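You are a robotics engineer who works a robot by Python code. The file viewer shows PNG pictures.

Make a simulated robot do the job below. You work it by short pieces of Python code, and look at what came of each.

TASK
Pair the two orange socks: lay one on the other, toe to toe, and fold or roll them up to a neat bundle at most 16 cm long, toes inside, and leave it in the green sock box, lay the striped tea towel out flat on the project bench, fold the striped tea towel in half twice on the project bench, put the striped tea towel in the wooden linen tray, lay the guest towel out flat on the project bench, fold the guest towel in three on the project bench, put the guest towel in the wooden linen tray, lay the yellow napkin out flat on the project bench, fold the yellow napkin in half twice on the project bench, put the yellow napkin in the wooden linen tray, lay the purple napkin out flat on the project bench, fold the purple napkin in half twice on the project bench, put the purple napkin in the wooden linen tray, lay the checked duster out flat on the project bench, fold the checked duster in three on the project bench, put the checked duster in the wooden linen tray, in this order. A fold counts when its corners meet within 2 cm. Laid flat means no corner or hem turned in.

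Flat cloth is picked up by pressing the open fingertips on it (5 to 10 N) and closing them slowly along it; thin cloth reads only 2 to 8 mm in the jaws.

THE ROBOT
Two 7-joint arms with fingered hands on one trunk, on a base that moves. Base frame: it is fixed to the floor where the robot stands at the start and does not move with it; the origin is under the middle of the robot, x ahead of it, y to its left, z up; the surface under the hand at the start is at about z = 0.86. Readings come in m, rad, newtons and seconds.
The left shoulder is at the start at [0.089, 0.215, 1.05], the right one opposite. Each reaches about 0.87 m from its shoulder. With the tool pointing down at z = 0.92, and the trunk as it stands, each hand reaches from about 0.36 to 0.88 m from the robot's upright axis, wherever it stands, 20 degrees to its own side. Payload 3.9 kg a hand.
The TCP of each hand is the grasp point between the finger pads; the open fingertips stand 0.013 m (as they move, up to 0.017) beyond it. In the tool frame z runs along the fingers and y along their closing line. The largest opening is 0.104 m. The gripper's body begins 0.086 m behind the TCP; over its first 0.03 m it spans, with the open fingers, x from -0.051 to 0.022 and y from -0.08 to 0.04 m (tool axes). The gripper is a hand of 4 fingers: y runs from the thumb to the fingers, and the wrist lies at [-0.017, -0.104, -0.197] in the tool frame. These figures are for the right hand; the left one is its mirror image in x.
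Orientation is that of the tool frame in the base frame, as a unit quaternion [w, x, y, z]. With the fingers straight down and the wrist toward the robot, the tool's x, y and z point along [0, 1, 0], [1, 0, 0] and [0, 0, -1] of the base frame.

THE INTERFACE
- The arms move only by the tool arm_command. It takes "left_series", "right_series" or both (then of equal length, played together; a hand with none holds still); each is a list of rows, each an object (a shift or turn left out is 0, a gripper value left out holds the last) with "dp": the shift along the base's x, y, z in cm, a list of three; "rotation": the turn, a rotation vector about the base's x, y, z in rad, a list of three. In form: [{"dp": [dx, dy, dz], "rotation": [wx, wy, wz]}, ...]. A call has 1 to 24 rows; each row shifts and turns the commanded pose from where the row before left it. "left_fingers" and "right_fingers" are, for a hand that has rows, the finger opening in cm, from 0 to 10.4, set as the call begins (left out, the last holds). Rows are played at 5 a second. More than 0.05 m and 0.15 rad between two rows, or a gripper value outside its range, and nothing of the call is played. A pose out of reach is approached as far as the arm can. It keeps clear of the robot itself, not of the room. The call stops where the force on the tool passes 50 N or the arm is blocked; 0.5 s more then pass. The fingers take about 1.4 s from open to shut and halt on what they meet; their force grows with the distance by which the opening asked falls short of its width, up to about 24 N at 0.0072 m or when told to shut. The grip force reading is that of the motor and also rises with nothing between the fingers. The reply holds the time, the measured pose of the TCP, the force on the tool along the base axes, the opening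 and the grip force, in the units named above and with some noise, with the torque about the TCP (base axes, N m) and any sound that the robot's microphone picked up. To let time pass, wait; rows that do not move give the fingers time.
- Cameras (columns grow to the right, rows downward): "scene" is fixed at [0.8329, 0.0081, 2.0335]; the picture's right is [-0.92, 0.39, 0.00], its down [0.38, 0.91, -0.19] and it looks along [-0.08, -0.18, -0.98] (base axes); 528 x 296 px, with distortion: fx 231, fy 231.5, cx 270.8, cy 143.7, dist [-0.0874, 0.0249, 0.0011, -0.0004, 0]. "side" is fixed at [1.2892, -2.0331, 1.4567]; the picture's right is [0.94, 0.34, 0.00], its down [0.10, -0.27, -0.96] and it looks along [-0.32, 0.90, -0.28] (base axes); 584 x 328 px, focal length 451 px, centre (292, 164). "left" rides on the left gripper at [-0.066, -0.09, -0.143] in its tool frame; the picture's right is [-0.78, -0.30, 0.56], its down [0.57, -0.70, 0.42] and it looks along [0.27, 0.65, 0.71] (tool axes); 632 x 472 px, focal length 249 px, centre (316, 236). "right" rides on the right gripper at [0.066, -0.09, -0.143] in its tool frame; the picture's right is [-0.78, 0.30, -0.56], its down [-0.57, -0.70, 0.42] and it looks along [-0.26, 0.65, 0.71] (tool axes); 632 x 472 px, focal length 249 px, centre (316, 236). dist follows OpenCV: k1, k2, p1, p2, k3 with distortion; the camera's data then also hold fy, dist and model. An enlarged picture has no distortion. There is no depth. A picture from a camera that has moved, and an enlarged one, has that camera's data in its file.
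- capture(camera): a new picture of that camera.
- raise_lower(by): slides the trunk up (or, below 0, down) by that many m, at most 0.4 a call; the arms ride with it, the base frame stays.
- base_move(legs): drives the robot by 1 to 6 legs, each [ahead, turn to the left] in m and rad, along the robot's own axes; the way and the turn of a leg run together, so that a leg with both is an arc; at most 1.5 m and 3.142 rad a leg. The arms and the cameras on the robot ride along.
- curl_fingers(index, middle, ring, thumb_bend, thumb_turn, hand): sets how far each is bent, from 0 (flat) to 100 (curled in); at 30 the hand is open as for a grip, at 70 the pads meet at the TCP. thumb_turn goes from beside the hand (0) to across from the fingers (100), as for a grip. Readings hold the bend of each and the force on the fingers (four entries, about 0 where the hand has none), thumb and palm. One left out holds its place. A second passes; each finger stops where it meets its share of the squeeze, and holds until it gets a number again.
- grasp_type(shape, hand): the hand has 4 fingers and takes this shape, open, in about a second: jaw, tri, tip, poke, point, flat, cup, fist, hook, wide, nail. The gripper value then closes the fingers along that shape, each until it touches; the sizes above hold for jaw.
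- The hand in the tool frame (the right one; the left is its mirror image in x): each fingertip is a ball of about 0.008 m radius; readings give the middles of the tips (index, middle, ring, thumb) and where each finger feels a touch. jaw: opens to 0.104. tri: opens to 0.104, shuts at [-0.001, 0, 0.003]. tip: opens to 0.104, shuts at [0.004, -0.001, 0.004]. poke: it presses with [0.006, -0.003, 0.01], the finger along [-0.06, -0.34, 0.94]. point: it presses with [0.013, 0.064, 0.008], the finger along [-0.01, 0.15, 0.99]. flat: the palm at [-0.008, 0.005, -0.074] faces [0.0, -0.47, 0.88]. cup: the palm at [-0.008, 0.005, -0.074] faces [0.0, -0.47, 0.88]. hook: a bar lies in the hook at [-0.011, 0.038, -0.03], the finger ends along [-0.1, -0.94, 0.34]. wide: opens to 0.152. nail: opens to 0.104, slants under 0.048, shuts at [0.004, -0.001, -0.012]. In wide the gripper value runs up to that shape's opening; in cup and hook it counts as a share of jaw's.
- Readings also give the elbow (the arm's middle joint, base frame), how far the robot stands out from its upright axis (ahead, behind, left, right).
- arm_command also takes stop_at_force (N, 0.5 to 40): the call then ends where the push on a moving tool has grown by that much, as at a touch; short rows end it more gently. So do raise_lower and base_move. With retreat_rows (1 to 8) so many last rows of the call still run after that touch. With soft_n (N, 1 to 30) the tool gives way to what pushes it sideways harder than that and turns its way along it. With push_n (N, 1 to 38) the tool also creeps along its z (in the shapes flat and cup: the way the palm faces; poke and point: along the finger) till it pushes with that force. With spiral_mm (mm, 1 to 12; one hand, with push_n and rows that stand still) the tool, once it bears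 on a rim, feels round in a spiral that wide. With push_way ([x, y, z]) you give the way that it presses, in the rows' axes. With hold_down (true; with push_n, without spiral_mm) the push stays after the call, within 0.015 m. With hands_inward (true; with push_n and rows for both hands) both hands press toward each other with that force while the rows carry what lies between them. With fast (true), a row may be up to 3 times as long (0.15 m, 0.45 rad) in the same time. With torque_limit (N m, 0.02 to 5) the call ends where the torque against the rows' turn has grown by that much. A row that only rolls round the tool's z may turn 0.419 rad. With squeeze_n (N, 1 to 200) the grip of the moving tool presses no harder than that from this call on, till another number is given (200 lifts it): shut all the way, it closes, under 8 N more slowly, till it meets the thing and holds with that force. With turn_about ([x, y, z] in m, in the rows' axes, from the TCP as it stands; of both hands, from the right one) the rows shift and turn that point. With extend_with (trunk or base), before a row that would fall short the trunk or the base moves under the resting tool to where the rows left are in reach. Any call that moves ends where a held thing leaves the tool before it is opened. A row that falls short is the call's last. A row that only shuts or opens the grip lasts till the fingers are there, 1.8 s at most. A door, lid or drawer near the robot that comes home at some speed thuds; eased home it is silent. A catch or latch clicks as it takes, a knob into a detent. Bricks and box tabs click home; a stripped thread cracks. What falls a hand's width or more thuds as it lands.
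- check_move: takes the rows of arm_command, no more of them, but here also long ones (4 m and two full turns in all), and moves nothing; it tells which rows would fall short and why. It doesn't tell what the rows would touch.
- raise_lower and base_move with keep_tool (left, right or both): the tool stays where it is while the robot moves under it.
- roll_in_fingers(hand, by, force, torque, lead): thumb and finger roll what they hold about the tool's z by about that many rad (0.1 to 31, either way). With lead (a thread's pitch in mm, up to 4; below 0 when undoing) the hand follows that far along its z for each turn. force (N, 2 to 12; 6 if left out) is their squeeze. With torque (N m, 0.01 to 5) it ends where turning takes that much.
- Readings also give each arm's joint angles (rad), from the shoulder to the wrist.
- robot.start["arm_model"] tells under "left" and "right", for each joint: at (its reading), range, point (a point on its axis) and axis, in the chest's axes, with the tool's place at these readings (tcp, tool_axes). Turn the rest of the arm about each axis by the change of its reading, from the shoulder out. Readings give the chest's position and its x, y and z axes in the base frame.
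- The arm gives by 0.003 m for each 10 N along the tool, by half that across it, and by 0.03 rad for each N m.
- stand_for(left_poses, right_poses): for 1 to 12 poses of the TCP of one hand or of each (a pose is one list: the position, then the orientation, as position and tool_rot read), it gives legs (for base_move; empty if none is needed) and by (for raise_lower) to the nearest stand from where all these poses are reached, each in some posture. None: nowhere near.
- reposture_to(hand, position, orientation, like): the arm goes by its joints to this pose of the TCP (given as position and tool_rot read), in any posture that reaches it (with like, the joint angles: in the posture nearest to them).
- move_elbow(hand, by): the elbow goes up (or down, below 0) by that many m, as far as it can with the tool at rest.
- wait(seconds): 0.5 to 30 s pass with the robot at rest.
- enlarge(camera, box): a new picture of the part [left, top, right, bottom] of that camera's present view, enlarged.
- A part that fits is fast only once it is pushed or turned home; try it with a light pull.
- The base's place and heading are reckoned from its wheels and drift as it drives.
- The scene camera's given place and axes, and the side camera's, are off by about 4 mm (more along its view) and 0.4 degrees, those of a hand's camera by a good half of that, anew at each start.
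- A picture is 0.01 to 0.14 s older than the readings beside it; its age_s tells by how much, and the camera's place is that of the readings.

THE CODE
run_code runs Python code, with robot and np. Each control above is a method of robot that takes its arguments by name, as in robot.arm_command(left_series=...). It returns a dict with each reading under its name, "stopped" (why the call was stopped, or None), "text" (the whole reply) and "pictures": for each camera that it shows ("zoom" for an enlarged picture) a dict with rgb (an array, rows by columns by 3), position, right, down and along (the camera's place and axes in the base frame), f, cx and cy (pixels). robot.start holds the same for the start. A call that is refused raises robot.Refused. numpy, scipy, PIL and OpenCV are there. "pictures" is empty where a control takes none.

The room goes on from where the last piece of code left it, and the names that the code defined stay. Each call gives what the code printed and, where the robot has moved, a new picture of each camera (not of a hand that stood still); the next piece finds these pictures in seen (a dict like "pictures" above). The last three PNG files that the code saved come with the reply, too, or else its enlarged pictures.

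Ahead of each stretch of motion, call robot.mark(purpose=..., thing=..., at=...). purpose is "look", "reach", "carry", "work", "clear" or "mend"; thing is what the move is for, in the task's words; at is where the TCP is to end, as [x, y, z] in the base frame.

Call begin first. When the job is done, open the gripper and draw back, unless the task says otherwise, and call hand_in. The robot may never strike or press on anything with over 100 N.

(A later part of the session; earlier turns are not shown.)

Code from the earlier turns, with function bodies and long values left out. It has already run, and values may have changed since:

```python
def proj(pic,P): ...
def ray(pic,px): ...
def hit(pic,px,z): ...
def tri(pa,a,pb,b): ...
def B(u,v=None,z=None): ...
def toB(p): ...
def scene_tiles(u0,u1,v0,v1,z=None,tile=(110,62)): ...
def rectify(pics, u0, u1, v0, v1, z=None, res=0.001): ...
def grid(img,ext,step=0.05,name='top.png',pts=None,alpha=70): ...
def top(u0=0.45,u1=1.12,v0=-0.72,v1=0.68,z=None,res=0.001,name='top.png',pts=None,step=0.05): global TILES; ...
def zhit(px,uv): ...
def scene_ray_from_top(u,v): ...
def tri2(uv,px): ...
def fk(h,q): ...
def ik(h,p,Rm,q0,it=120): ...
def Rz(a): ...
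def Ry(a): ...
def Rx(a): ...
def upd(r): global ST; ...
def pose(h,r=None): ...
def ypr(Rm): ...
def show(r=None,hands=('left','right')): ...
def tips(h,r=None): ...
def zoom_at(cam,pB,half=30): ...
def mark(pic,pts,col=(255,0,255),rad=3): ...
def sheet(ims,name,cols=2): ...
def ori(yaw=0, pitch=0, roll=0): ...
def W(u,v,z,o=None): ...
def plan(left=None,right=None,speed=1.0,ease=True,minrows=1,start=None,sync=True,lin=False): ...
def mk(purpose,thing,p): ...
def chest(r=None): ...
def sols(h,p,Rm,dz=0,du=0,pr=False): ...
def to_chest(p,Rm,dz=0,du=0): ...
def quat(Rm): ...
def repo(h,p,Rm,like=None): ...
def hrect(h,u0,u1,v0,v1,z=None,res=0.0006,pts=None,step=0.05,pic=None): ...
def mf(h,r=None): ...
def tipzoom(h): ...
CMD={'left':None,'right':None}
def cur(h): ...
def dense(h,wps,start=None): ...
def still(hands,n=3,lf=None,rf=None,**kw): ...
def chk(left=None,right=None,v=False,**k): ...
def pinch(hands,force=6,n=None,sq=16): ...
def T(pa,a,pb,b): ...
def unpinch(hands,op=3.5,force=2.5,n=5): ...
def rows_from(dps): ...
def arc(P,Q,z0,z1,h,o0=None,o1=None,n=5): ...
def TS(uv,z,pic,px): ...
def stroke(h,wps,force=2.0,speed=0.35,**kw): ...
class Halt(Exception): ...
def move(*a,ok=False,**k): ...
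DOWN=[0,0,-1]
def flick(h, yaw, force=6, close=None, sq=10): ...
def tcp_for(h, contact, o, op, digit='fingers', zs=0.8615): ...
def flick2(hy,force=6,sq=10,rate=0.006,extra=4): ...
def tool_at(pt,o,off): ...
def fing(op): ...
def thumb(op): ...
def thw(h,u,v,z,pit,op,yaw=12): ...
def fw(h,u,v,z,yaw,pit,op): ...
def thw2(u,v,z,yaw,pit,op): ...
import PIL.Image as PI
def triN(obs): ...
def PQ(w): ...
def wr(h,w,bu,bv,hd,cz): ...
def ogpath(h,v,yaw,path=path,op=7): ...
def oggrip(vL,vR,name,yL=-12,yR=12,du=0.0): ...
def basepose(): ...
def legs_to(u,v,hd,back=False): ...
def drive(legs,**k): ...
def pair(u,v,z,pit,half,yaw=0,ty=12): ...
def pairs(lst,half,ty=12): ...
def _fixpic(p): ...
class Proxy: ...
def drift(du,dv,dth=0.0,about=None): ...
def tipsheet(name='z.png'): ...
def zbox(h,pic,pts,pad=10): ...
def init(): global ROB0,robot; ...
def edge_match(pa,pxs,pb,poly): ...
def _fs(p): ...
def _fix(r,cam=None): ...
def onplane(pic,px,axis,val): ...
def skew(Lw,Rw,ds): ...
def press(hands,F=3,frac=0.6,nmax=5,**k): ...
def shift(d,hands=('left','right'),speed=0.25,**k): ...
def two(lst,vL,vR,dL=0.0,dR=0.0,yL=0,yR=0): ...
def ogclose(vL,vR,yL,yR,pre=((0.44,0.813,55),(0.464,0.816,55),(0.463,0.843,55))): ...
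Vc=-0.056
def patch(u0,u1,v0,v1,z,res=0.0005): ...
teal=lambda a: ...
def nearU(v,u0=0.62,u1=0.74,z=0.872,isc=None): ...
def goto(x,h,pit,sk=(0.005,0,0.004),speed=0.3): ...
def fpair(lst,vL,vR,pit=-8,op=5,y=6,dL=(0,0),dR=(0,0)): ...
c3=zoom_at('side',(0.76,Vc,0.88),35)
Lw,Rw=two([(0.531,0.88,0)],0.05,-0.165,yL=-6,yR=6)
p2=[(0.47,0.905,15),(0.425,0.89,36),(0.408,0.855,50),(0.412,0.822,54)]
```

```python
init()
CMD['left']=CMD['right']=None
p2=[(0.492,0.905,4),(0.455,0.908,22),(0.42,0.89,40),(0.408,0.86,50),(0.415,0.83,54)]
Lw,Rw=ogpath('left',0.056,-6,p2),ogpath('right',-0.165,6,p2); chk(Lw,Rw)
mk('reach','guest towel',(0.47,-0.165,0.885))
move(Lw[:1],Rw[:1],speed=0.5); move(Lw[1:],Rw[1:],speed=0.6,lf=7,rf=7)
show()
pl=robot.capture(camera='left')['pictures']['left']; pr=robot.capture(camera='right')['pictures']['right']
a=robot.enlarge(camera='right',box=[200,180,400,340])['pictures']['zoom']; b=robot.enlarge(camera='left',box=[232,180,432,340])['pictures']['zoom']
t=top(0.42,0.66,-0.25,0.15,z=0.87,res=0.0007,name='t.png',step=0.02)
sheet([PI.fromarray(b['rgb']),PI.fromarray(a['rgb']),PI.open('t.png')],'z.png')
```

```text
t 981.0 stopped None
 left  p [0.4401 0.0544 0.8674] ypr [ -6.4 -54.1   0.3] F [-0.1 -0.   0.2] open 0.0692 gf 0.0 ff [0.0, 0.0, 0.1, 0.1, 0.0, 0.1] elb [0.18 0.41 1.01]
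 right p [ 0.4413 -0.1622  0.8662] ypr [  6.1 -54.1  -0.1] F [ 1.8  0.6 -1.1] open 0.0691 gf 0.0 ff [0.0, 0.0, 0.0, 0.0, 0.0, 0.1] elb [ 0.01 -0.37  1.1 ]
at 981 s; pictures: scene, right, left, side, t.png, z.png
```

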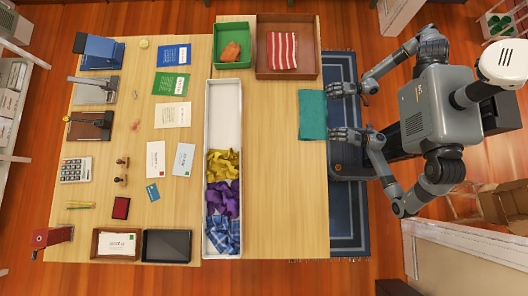

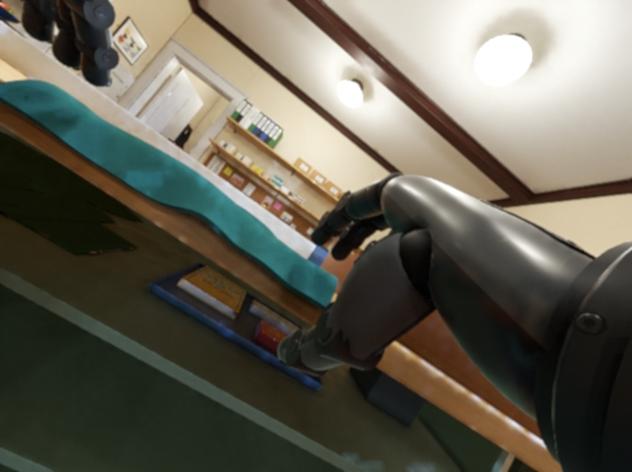

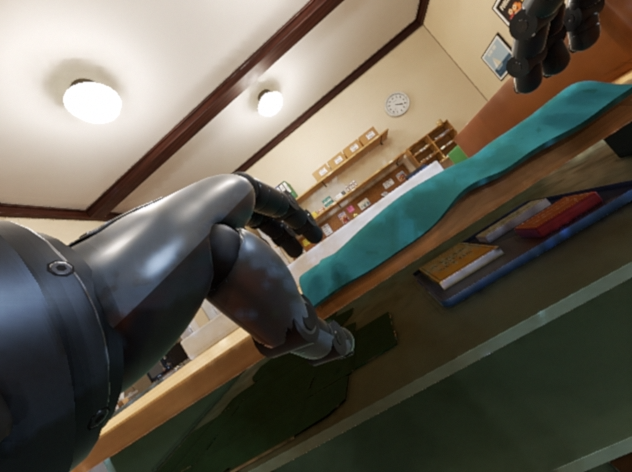

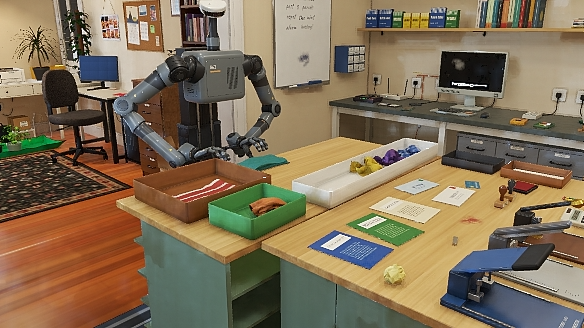

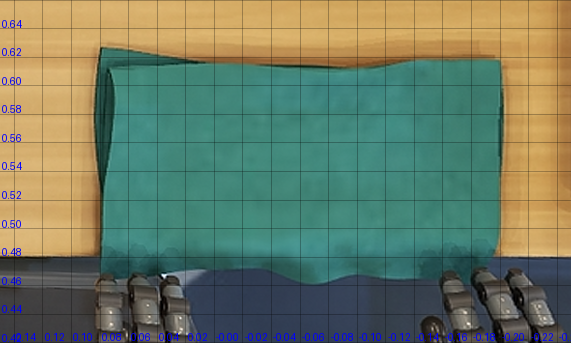

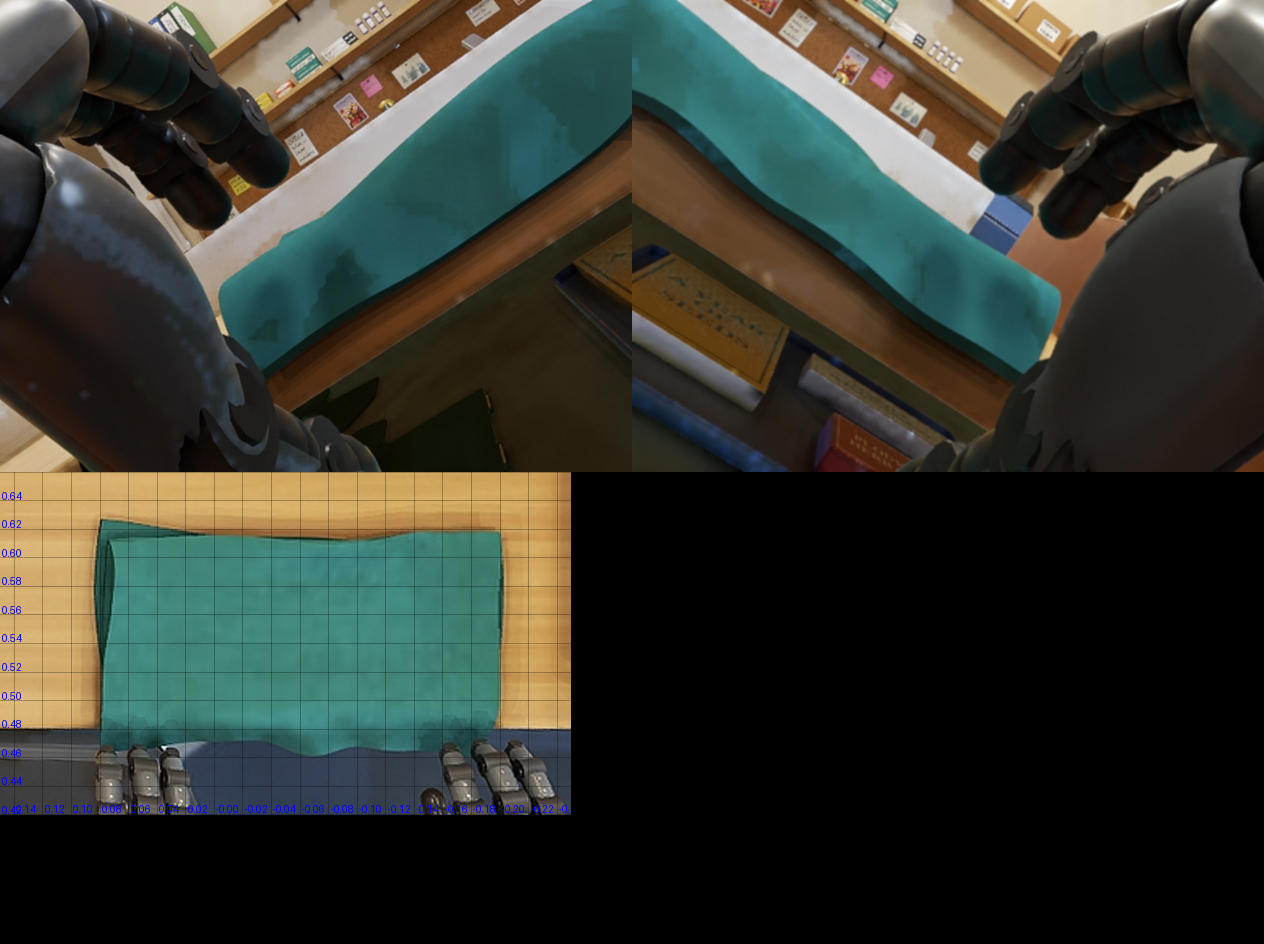

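```python
init()
vL,vR=0.057,-0.165
g=lambda lst,op:([thw2(u,vL,z,-6,p,op) for u,z,p in lst],[thw2(u,vR,z,6,p,op) for u,z,p in lst])
move(*g([(0.45,0.828,55),(0.4675,0.833,55),(0.4675,0.852,55)],7),speed=0.3)
show()
move(*g([(0.466,0.869,55)],3.5),lf=3.5,rf=3.5,minrows=3)
a=robot.enlarge(camera='right',box=[220,200,400,350])['pictures']['zoom']; b=robot.enlarge(camera='left',box=[232,200,412,350])['pictures']['zoom']
sheet([PI.fromarray(b['rgb']),PI.fromarray(a['rgb'])],'z.png'); show()
```

```text
t 982.8 stopped None
 left  p [0.4911 0.0557 0.8889] ypr [ -6.6 -55.1   0.6] F [ 0.6 -0.6 -1.3] open 0.069 gf 0.0 ff [0.0, 0.0, 0.0, 0.1, 0.0, 0.1] elb [0.21 0.42 1.01]
 right p [ 0.4898 -0.1623  0.889 ] ypr [  6.1 -55.2  -0.1] F [ 0.1 -0.3 -2.8] open 0.0688 gf 0.1 ff [0.0, 0.1, 0.1, 0.0, 0.0, 0.0] elb [ 0.03 -0.37  1.09]
t 984.1 stopped None
 left  p [0.4802 0.0565 0.8911] ypr [ -6.7 -55.1   0.6] F [ 0.2  0.7 -0.5] open 0.0353 gf 0.0 ff [0.1, 0.0, 0.0, 0.0, 0.1, 0.1] elb [0.2  0.42 1.01]
 right p [ 0.479  -0.1647  0.8921] ypr [  5.9 -55.3   0.1] F [ 0.1 -0.5 -0.3] open 0.0337 gf 0.1 ff [0.0, 0.1, 0.0, 0.1, 0.1, 0.1] elb [ 0.02 -0.37  1.1 ]
at 984 s; pictures: scene, right, left, side, z.png
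```

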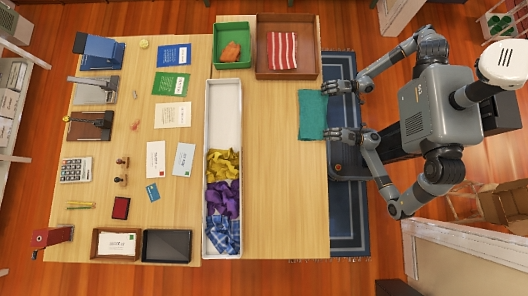

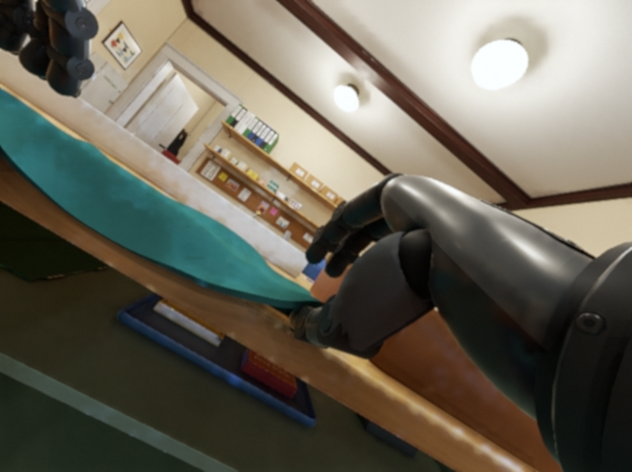

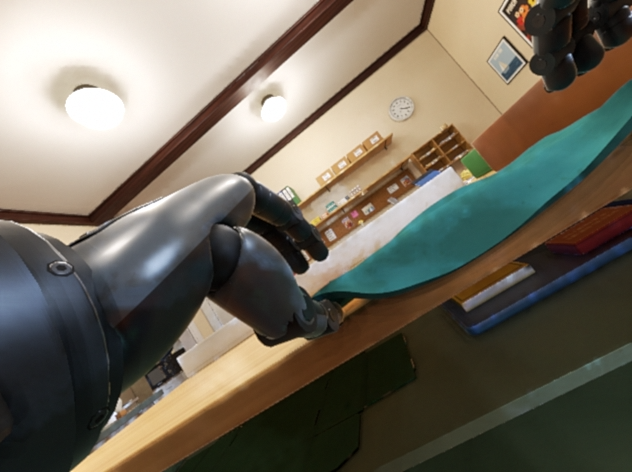

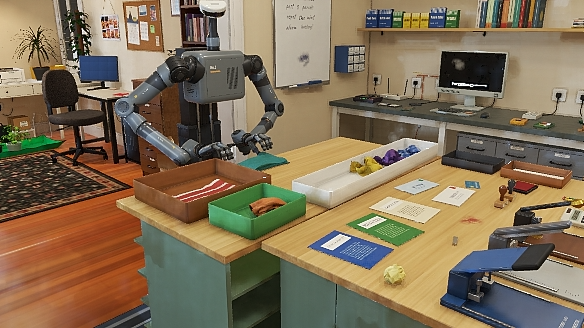

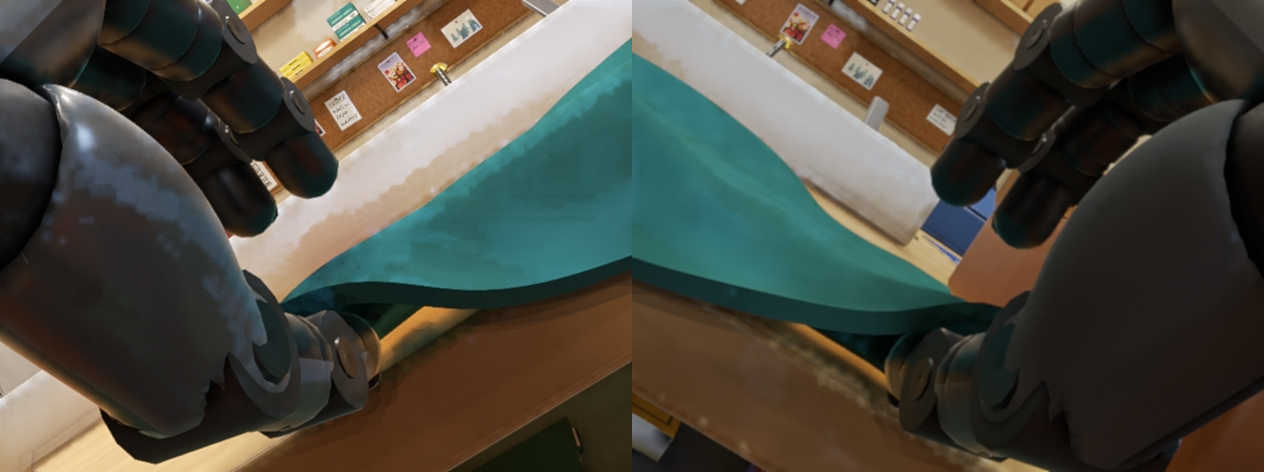

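```python
init()
move(*g([(0.470,0.884,55)],0),lf=0,rf=0,minrows=2,hold=5,squeeze_n=18)
show()
pL,pR=pose('left')[0],pose('right')[0]
Lw,Rw=two([(0.492,0.935,48),(0.53,0.98,36),(0.585,1.005,24)],vL,vR,yL=-6,yR=6); chk(Lw,Rw)
mk('mend','guest towel',(0.585,vR,1.005))
move(Lw,Rw,speed=0.3)
show()
t=top(0.44,0.68,-0.23,0.12,z=0.872,res=0.0006,name='t.png',step=0.02)
c3=zoom_at('side',(0.58,-0.05,0.91),40)
sheet([PI.open('t.png'),PI.fromarray(c3['rgb'])],'z.png')
```

```text
t 986.4 stopped None
 left  p [0.4749 0.0568 0.8922] ypr [ -6.6 -55.1   0.6] F [ 0.3 -0.8 -0.2] open 0.0 gf 17.9 ff [0.1, 0.0, 0.0, 0.0, 0.1, 0.0] elb [0.2  0.42 1.01]
 right p [ 0.4716 -0.1647  0.893 ] ypr [  5.9 -55.3   0.1] F [-0.2  0.2  0.6] open 0.0001 gf 6.9 ff [0.0, 0.0, 0.0, 0.0, 0.0, 0.0] elb [ 0.02 -0.37  1.1 ]
t 990.7 stopped None
 left  p [0.5862 0.0582 1.0038] ypr [ -6.3 -24.2  -0.1] F [ 0.9 -0.6 -0.4] open 0.0 gf 18.1 ff [0.1, 0.0, 0.0, 0.0, 0.0, 0.0] elb [0.27 0.39 1.01]
 right p [ 0.5841 -0.166   1.0054] ypr [  6.1 -24.2   0.3] F [-0.8 -0.2  0.5] open 0.0001 gf 18.5 ff [0.1, 0.0, 0.0, 0.0, 0.0, 0.0] elb [ 0.15 -0.43  1.14]
at 992 s; pictures: scene, right, left, side, t.png, z.png
```

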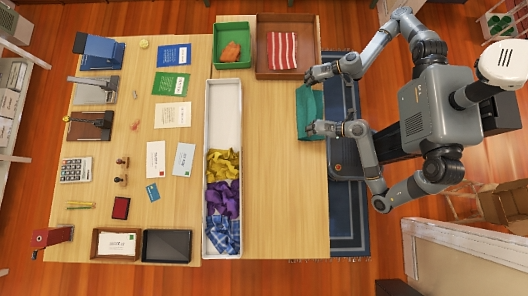

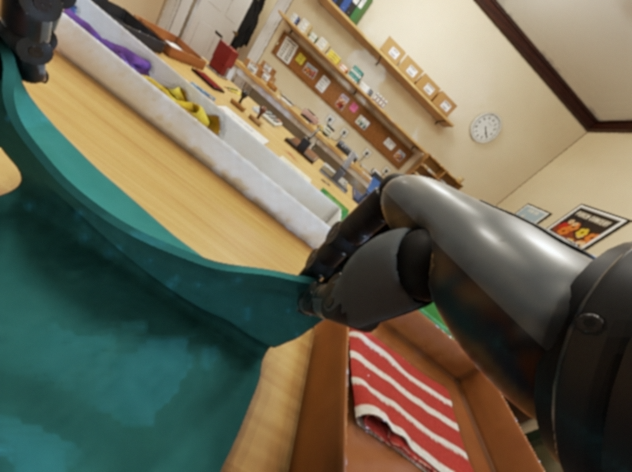

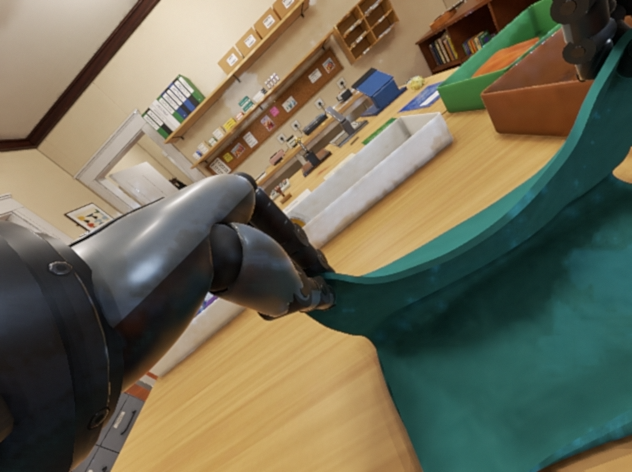

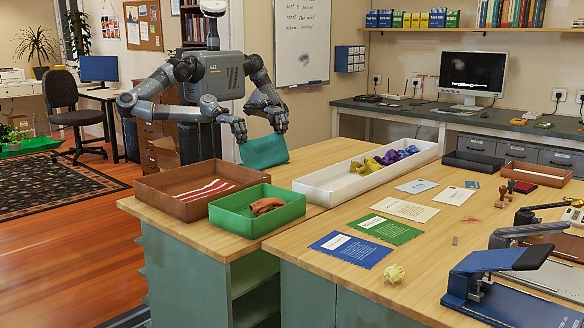

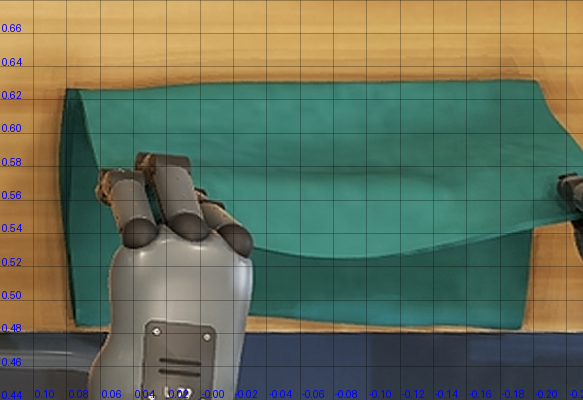

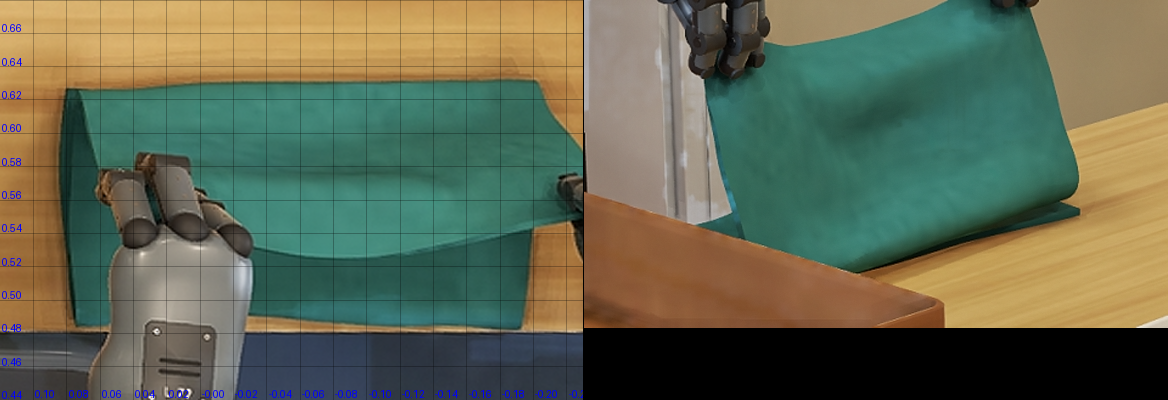

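```python
init()
vL,vR=0.058,-0.168
Lw,Rw=two([(0.578,0.975,27),(0.558,0.945,33)],vL,vR,dL=0.002,yL=-6,yR=6)
mk('work','guest towel',(0.50,vR,0.9))
move(Lw,Rw,speed=0.25)
t=top(0.44,0.68,-0.23,0.12,z=0.872,res=0.0006,name='t.png',step=0.02)
c3=zoom_at('side',(0.58,-0.05,0.90),36); e=zoom_at('scene',(0.58,0.075,0.875),18)
sheet([PI.open('t.png'),PI.fromarray(c3['rgb']),PI.fromarray(e['rgb'])],'z.png')
```

```text
at 994 s; pictures: scene, right, left, side, t.png, z.png
```

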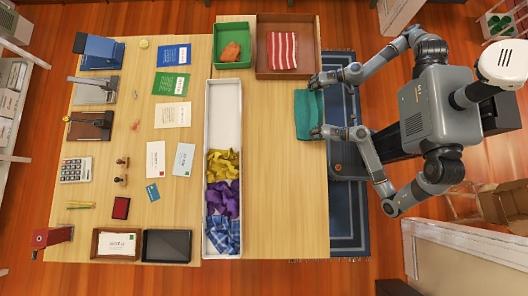

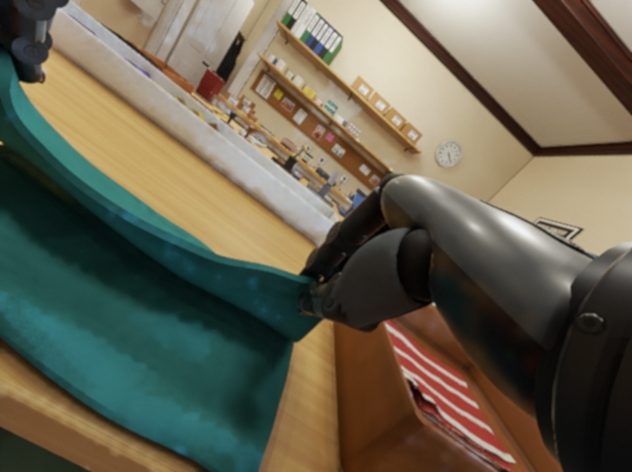

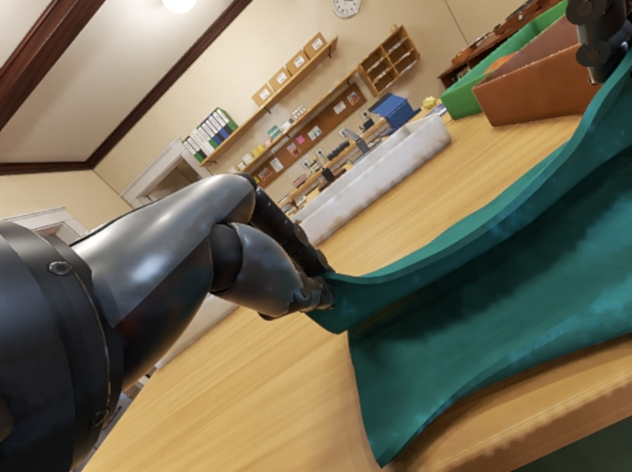

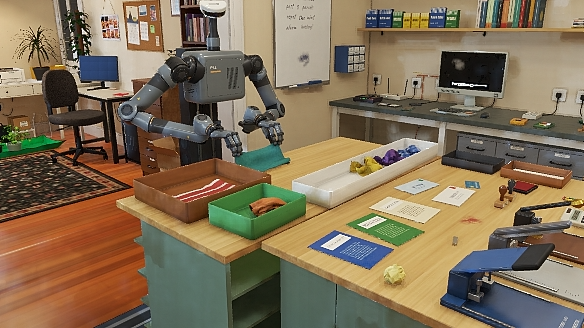

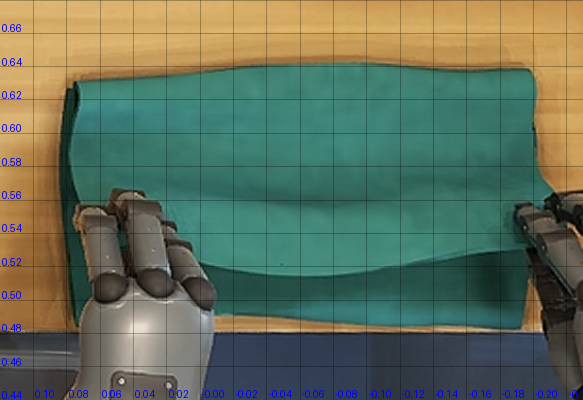

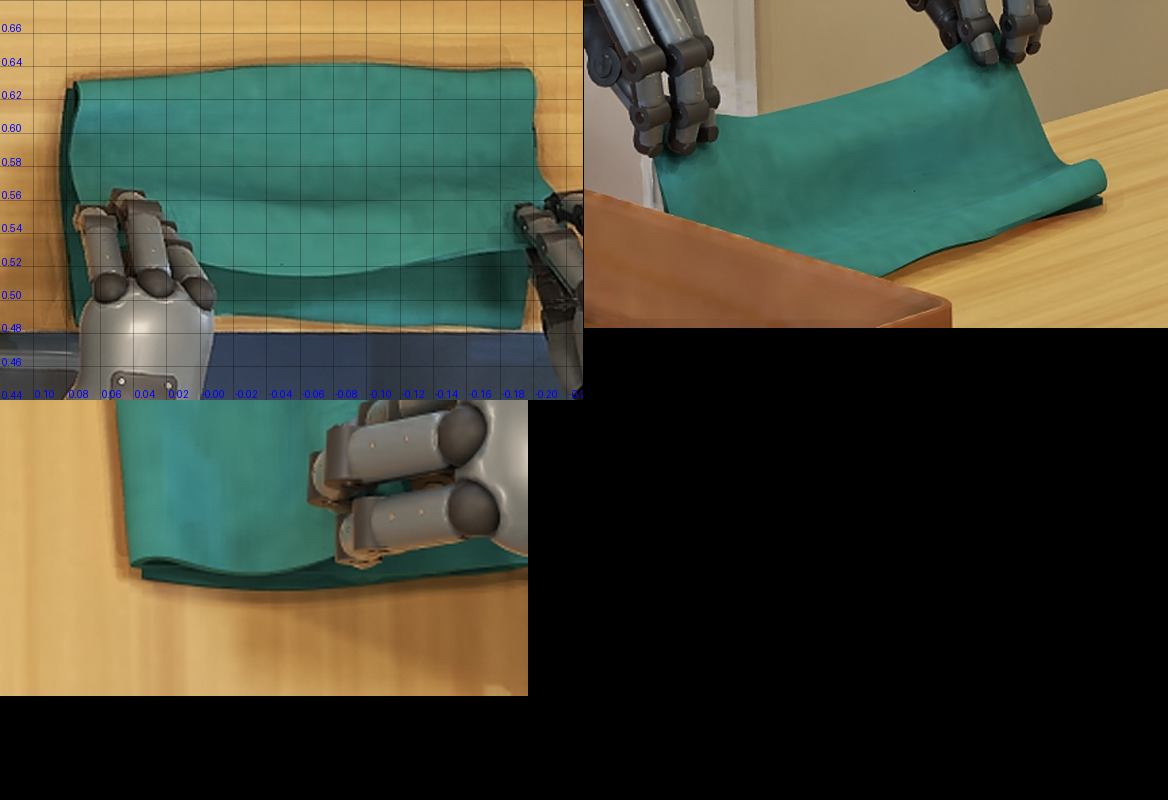

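```python
init()
Lw,Rw=two([(0.528,0.925,42),(0.508,0.91,48),(0.499,0.903,50)],vL,vR,dL=0.001,dR=-0.002,yL=-6,yR=6); chk(Lw,Rw)
move(Lw,Rw,speed=0.2); show()
t=top(0.44,0.68,-0.23,0.12,z=0.872,res=0.0006,name='t.png',step=0.02)
c3=zoom_at('side',(0.58,-0.05,0.88),36); e=zoom_at('scene',(0.56,0.075,0.875),20)
sheet([PI.open('t.png'),PI.fromarray(c3['rgb']),PI.fromarray(e['rgb'])],'z.png')
```

```text
t 997.4 stopped None
 left  p [0.4987 0.059  0.9039] ypr [ -5.8 -49.8   0.3] F [-0.4 -0.5  0.5] open 0.0 gf 18.3 ff [0.0, 0.1, 0.1, 0.1, 0.1, 0.0] elb [0.19 0.42 1.01]
 right p [ 0.4966 -0.168   0.9036] ypr [  5.8 -50.3   0.2] F [-0.4  0.1  0.4] open 0.0001 gf 17.5 ff [0.0, 0.1, 0.0, 0.0, 0.0, 0.0] elb [ 0.02 -0.37  1.1 ]
at 997 s; pictures: scene, right, left, side, t.png, z.png
```

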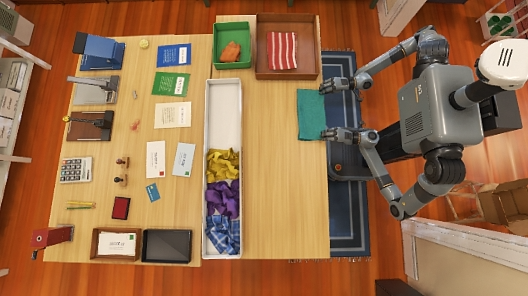

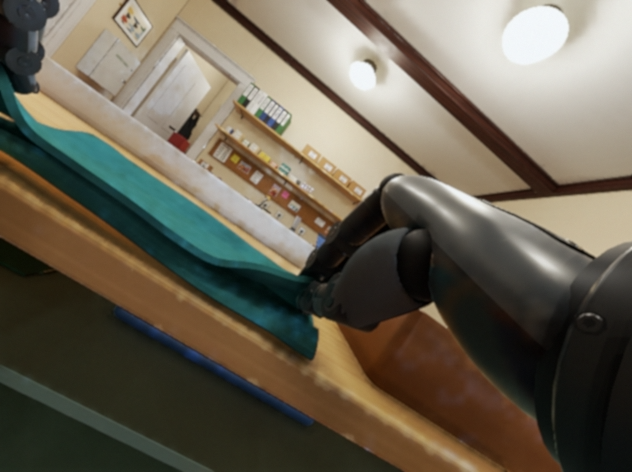

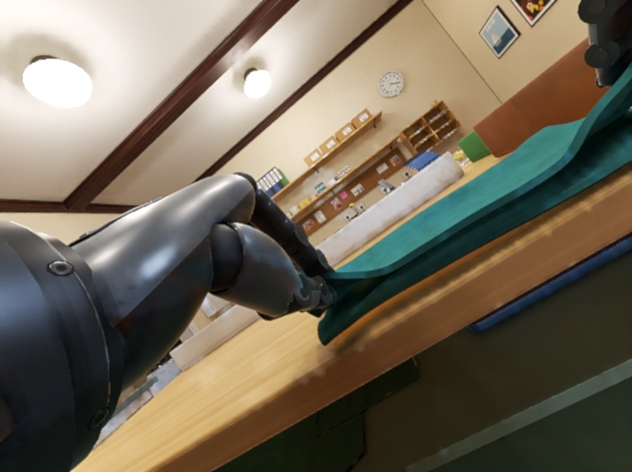

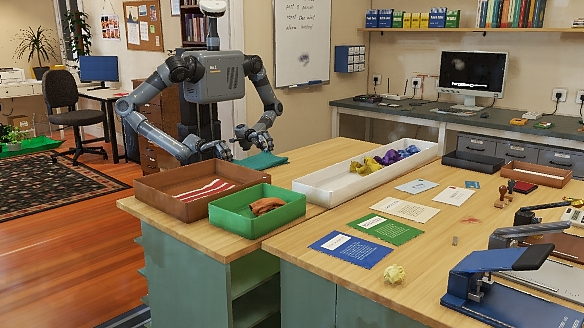

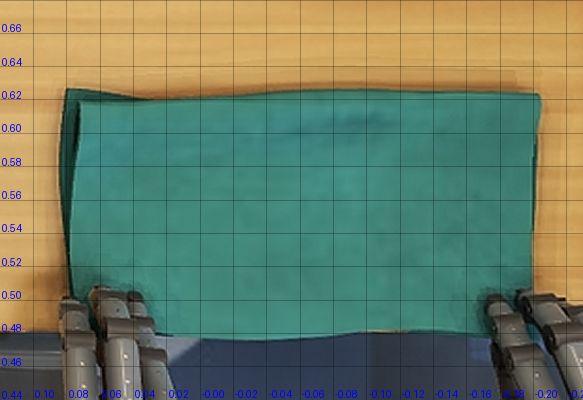

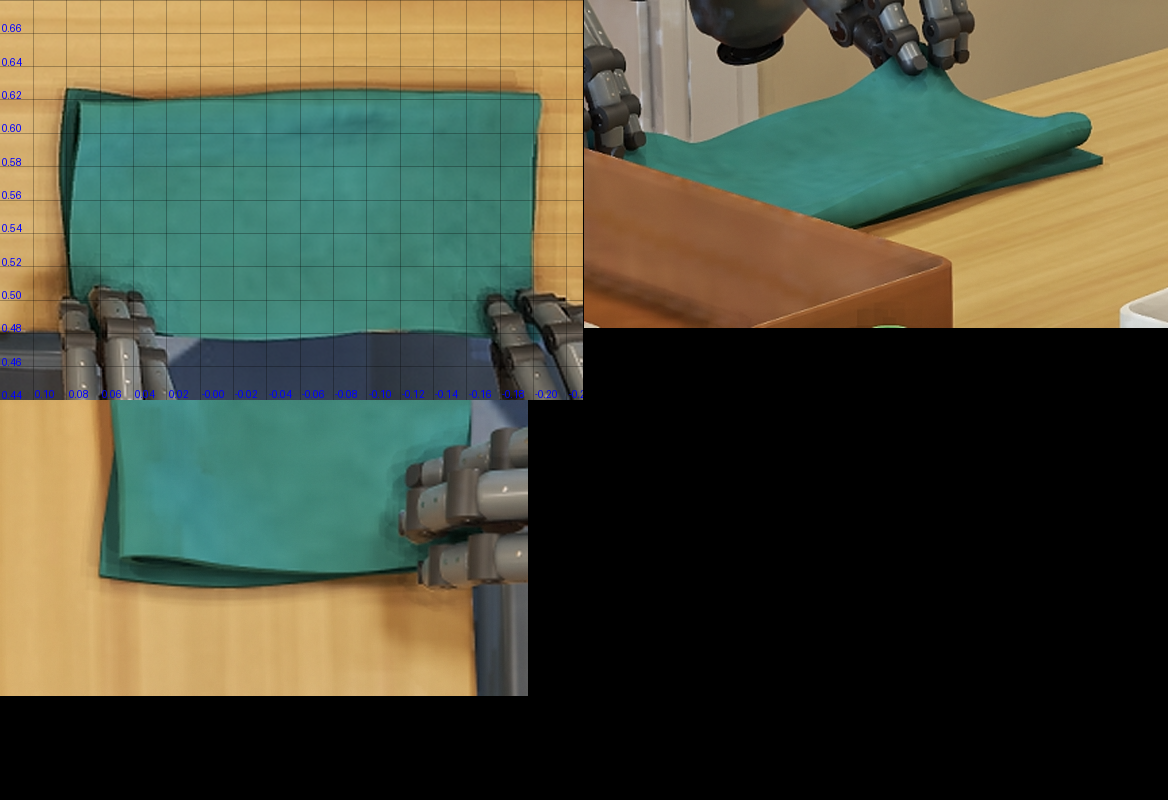

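```python
init()
Lw,Rw=two([(0.504,0.897,50)],0.060,vR,dL=0.002,dR=-0.002,yL=-6,yR=6); move(Lw,Rw,speed=0.2)
mk('clear','guest towel',(0.445,vR,0.905))
Lw,Rw=two([(0.503,0.900,50)],0.060,vR,dL=0.002,dR=-0.002,yL=-6,yR=6); move(Lw,Rw,lf=2.2,rf=2.2,minrows=3)
Lw,Rw=two([(0.48,0.902,50),(0.445,0.907,48)],0.060,vR,yL=-6,yR=6); move(Lw,Rw,speed=0.3)
upd(robot.wait(seconds=1.0))
t=top(0.44,0.68,-0.23,0.12,z=0.872,res=0.0006,name='t.png',step=0.02)
c3=zoom_at('side',(0.56,-0.03,0.88),36); e=zoom_at('scene',(0.555,0.075,0.875),20)
a=robot.enlarge(camera='right',box=[220,220,400,370])['pictures']['zoom']; b=robot.enlarge(camera='left',box=[232,220,412,370])['pictures']['zoom']
sheet([PI.open('t.png'),PI.fromarray(c3['rgb']),PI.fromarray(b['rgb']),PI.fromarray(a['rgb']),PI.fromarray(e['rgb'])],'z.png')
```

```text
at 1002 s; pictures: scene, right, left, side, t.png, z.png
```

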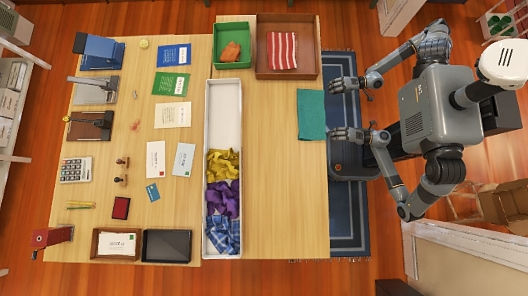

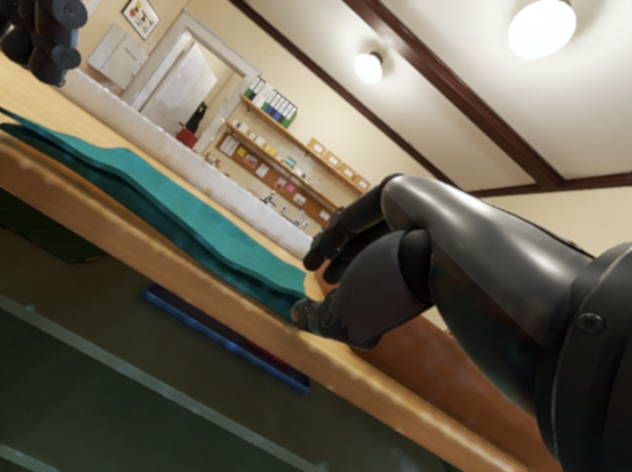

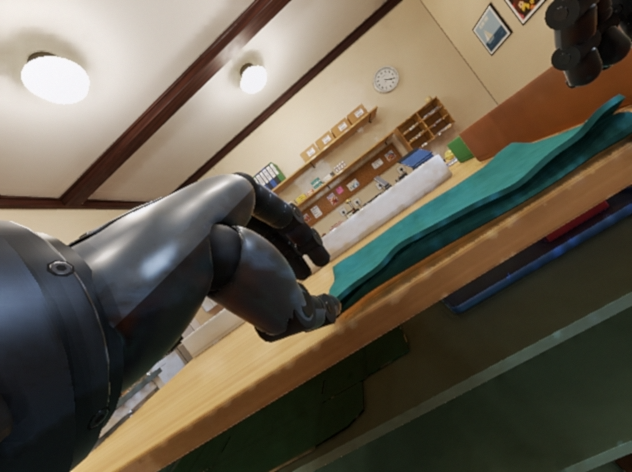

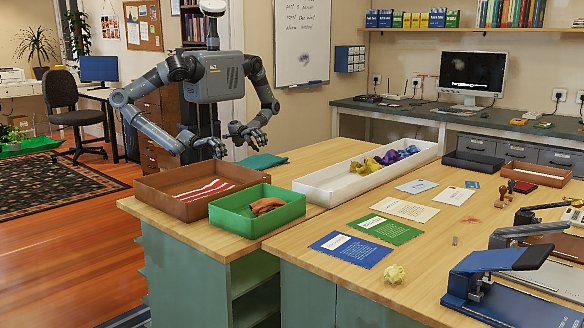

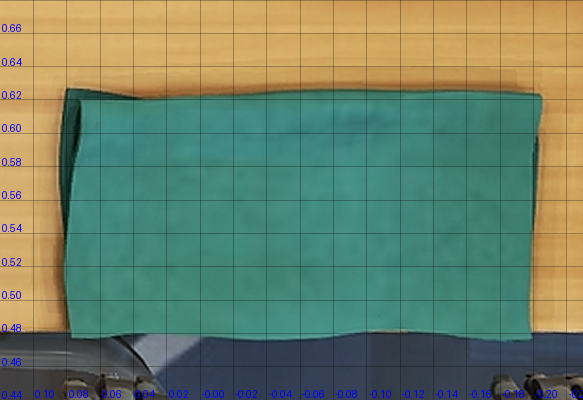

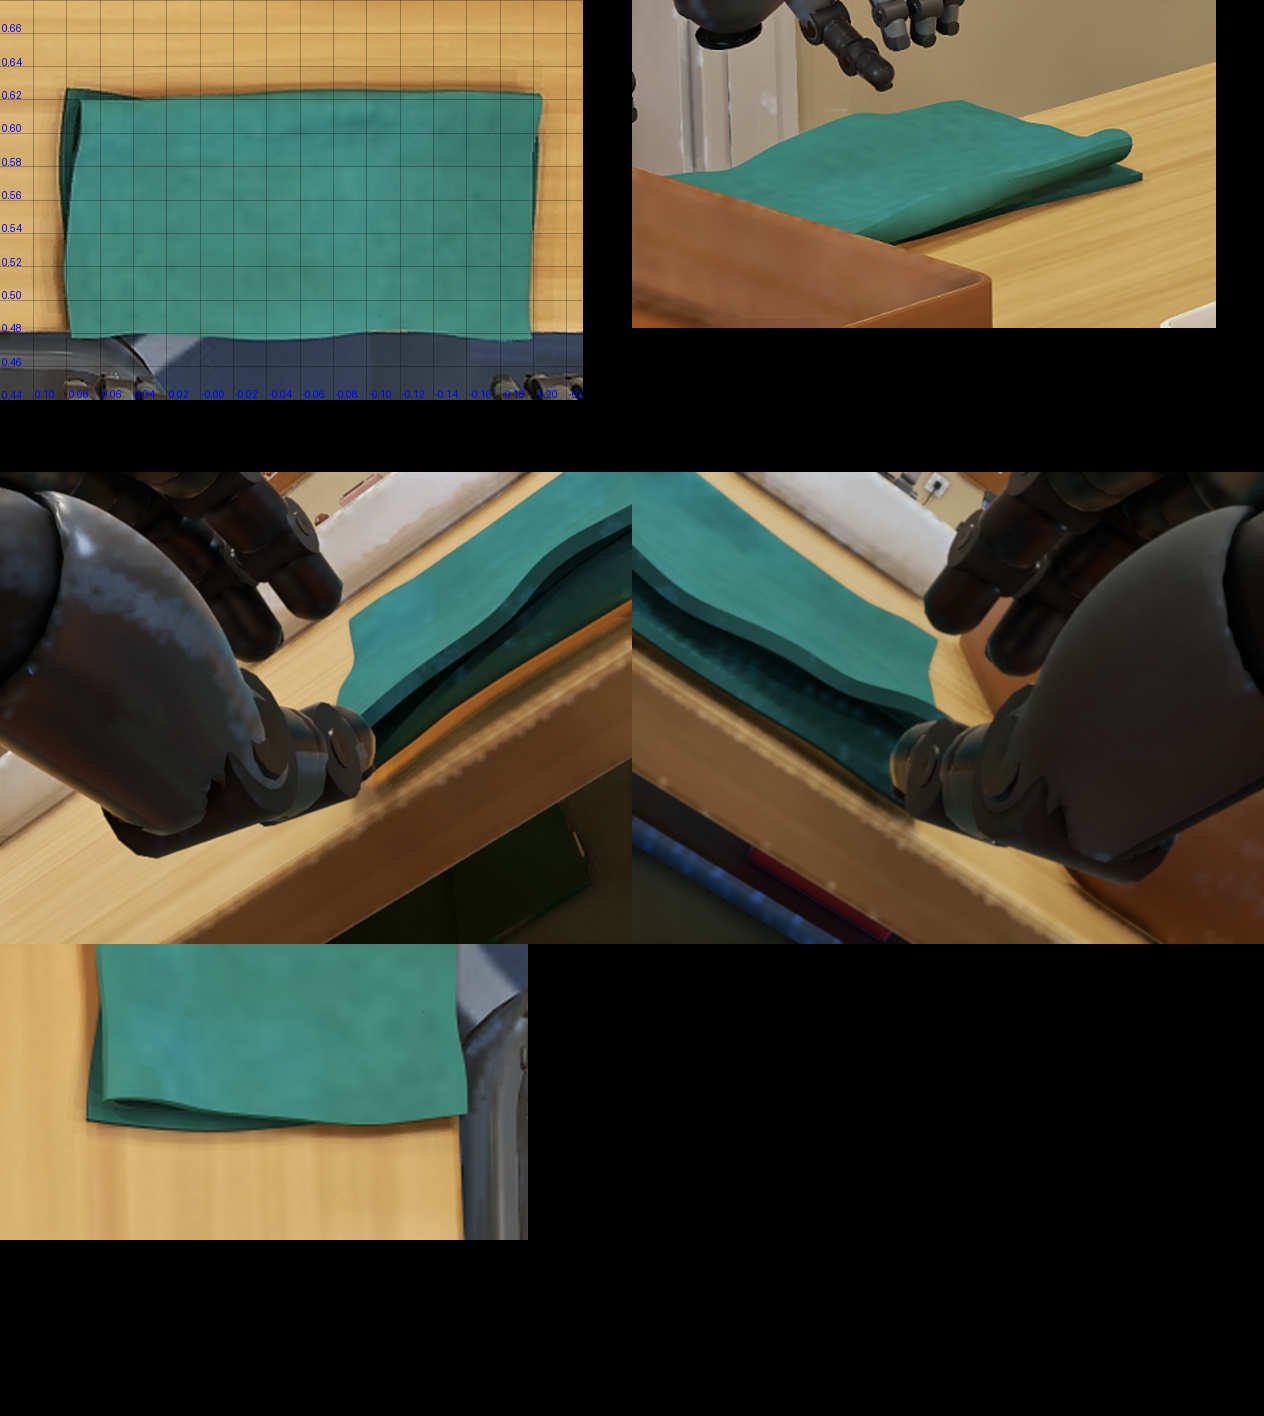

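```python
init()
CMD['left']=CMD['right']=None
Lw,Rw=two([(0.485,0.935,38),(0.545,0.94,14)],0.055,-0.168,yL=-6,yR=6)
a_,b_=fpair([(0.604,0.908),(0.607,0.89),(0.609,0.881)],0.052,-0.170,pit=-6); Lw+=a_; Rw+=b_
chk(Lw,Rw)
mk('work','guest towel',Rw[-1][0])
move(Lw[:3],Rw[:3],speed=0.6,lf=5,rf=5); move(Lw[3:],Rw[3:],speed=0.2)
press(['left','right'],7,frac=0.7)
shift((0.008,0,0),push_n=7,push_way=DOWN,speed=0.1)
mk('clear','guest towel',(0.57,-0.17,0.915))
shift((-0.006,0,0.035),speed=0.4)
upd(robot.wait(seconds=1.0))
t=top(0.44,0.68,-0.23,0.12,z=0.872,res=0.0006,name='t.png',step=0.02)
c3=zoom_at('side',(0.60,0.0,0.88),28)
sheet([PI.open('t.png'),PI.fromarray(c3['rgb'])],'z.png')
```

```text
press [([0.577, 0.0581, 0.8852], 5.9), ([0.574, -0.1738, 0.8846], 6.6)]
at 1013 s; pictures: scene, right, left, side, t.png, z.png
```

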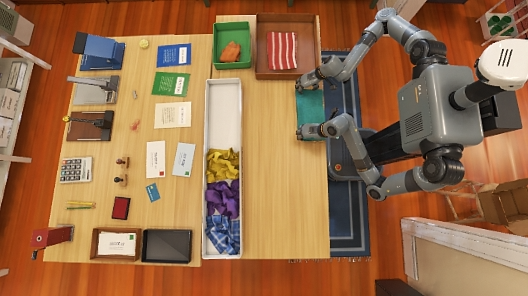

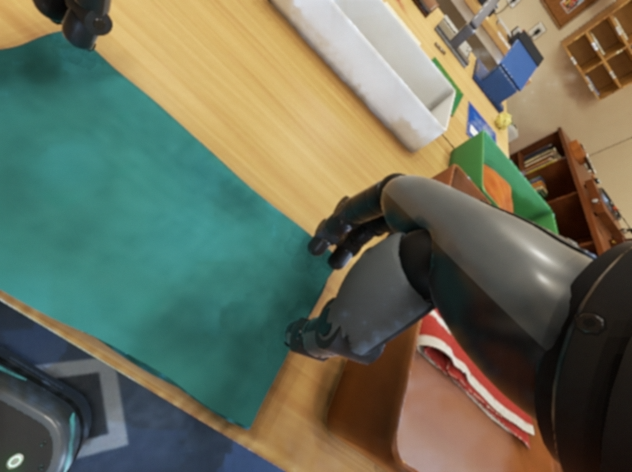

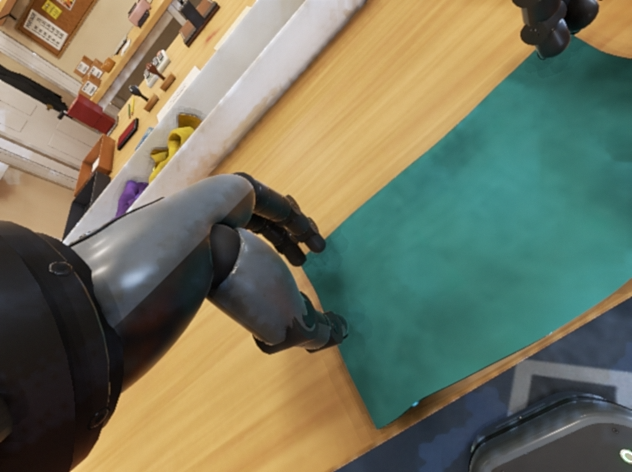

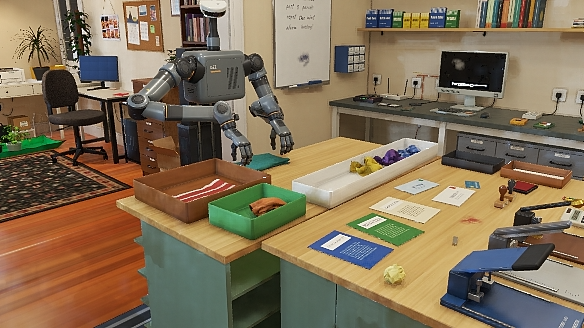

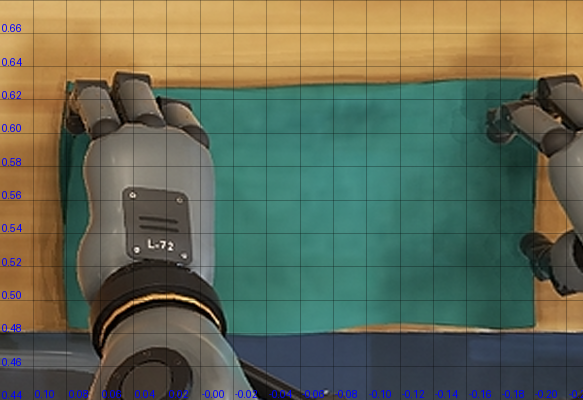

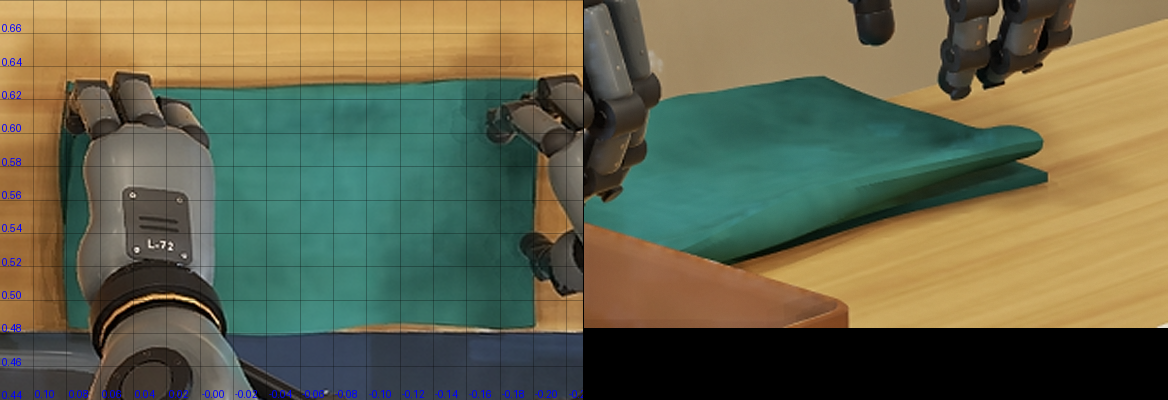

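```python
init()
CMD['left']=CMD['right']=None
Lw,Rw=two([(0.555,0.905,-2),(0.553,0.887,0)],0.052,-0.168,yL=-6,yR=6)
mk('reach','guest towel',(0.51,-0.168,0.883))
move(Lw,Rw,speed=0.4)
press(['left','right'],3.5)
shift((-0.038,0,0),push_n=3.5,push_way=DOWN)
p2=[(0.478,0.905,4),(0.447,0.908,22),(0.415,0.89,40),(0.403,0.855,50),(0.415,0.82,54)]
vL,vR=0.055,-0.170
Lw,Rw=ogpath('left',vL,-6,p2),ogpath('right',vR,6,p2); CMD['left']=CMD['right']=None; chk(Lw,Rw)
move(Lw[:1],Rw[:1],speed=0.5); move(Lw[1:],Rw[1:],speed=0.6,lf=7,rf=7)
show()
a=robot.enlarge(camera='right',box=[200,180,400,340])['pictures']['zoom']; b=robot.enlarge(camera='left',box=[232,180,432,340])['pictures']['zoom']
t=top(0.42,0.66,-0.25,0.15,z=0.87,res=0.0007,name='t.png',step=0.02)
sheet([PI.fromarray(b['rgb']),PI.fromarray(a['rgb']),PI.open('t.png')],'z.png')
```

```text
press [([0.5516, 0.0539, 0.885], 2.5), ([0.5536, -0.1689, 0.8848], 2.8)]
t 1022.0 stopped None
 left  p [0.4393 0.0502 0.8559] ypr [ -6.5 -54.    0.2] F [-0.3  0.3  0.4] open 0.0678 gf 0.0 ff [0.0, 0.0, 0.0, 0.0, 0.1, 0.1] elb [0.17 0.41 1.  ]
 right p [ 0.44   -0.168   0.8583] ypr [  5.7 -53.7   0.5] F [ 0.2 -0.3  0.3] open 0.0697 gf 0.0 ff [0.1, 0.0, 0.0, 0.0, 0.0, 0.1] elb [ 0.   -0.36  1.1 ]
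at 1022 s; pictures: scene, right, left, side, t.png, z.png
```

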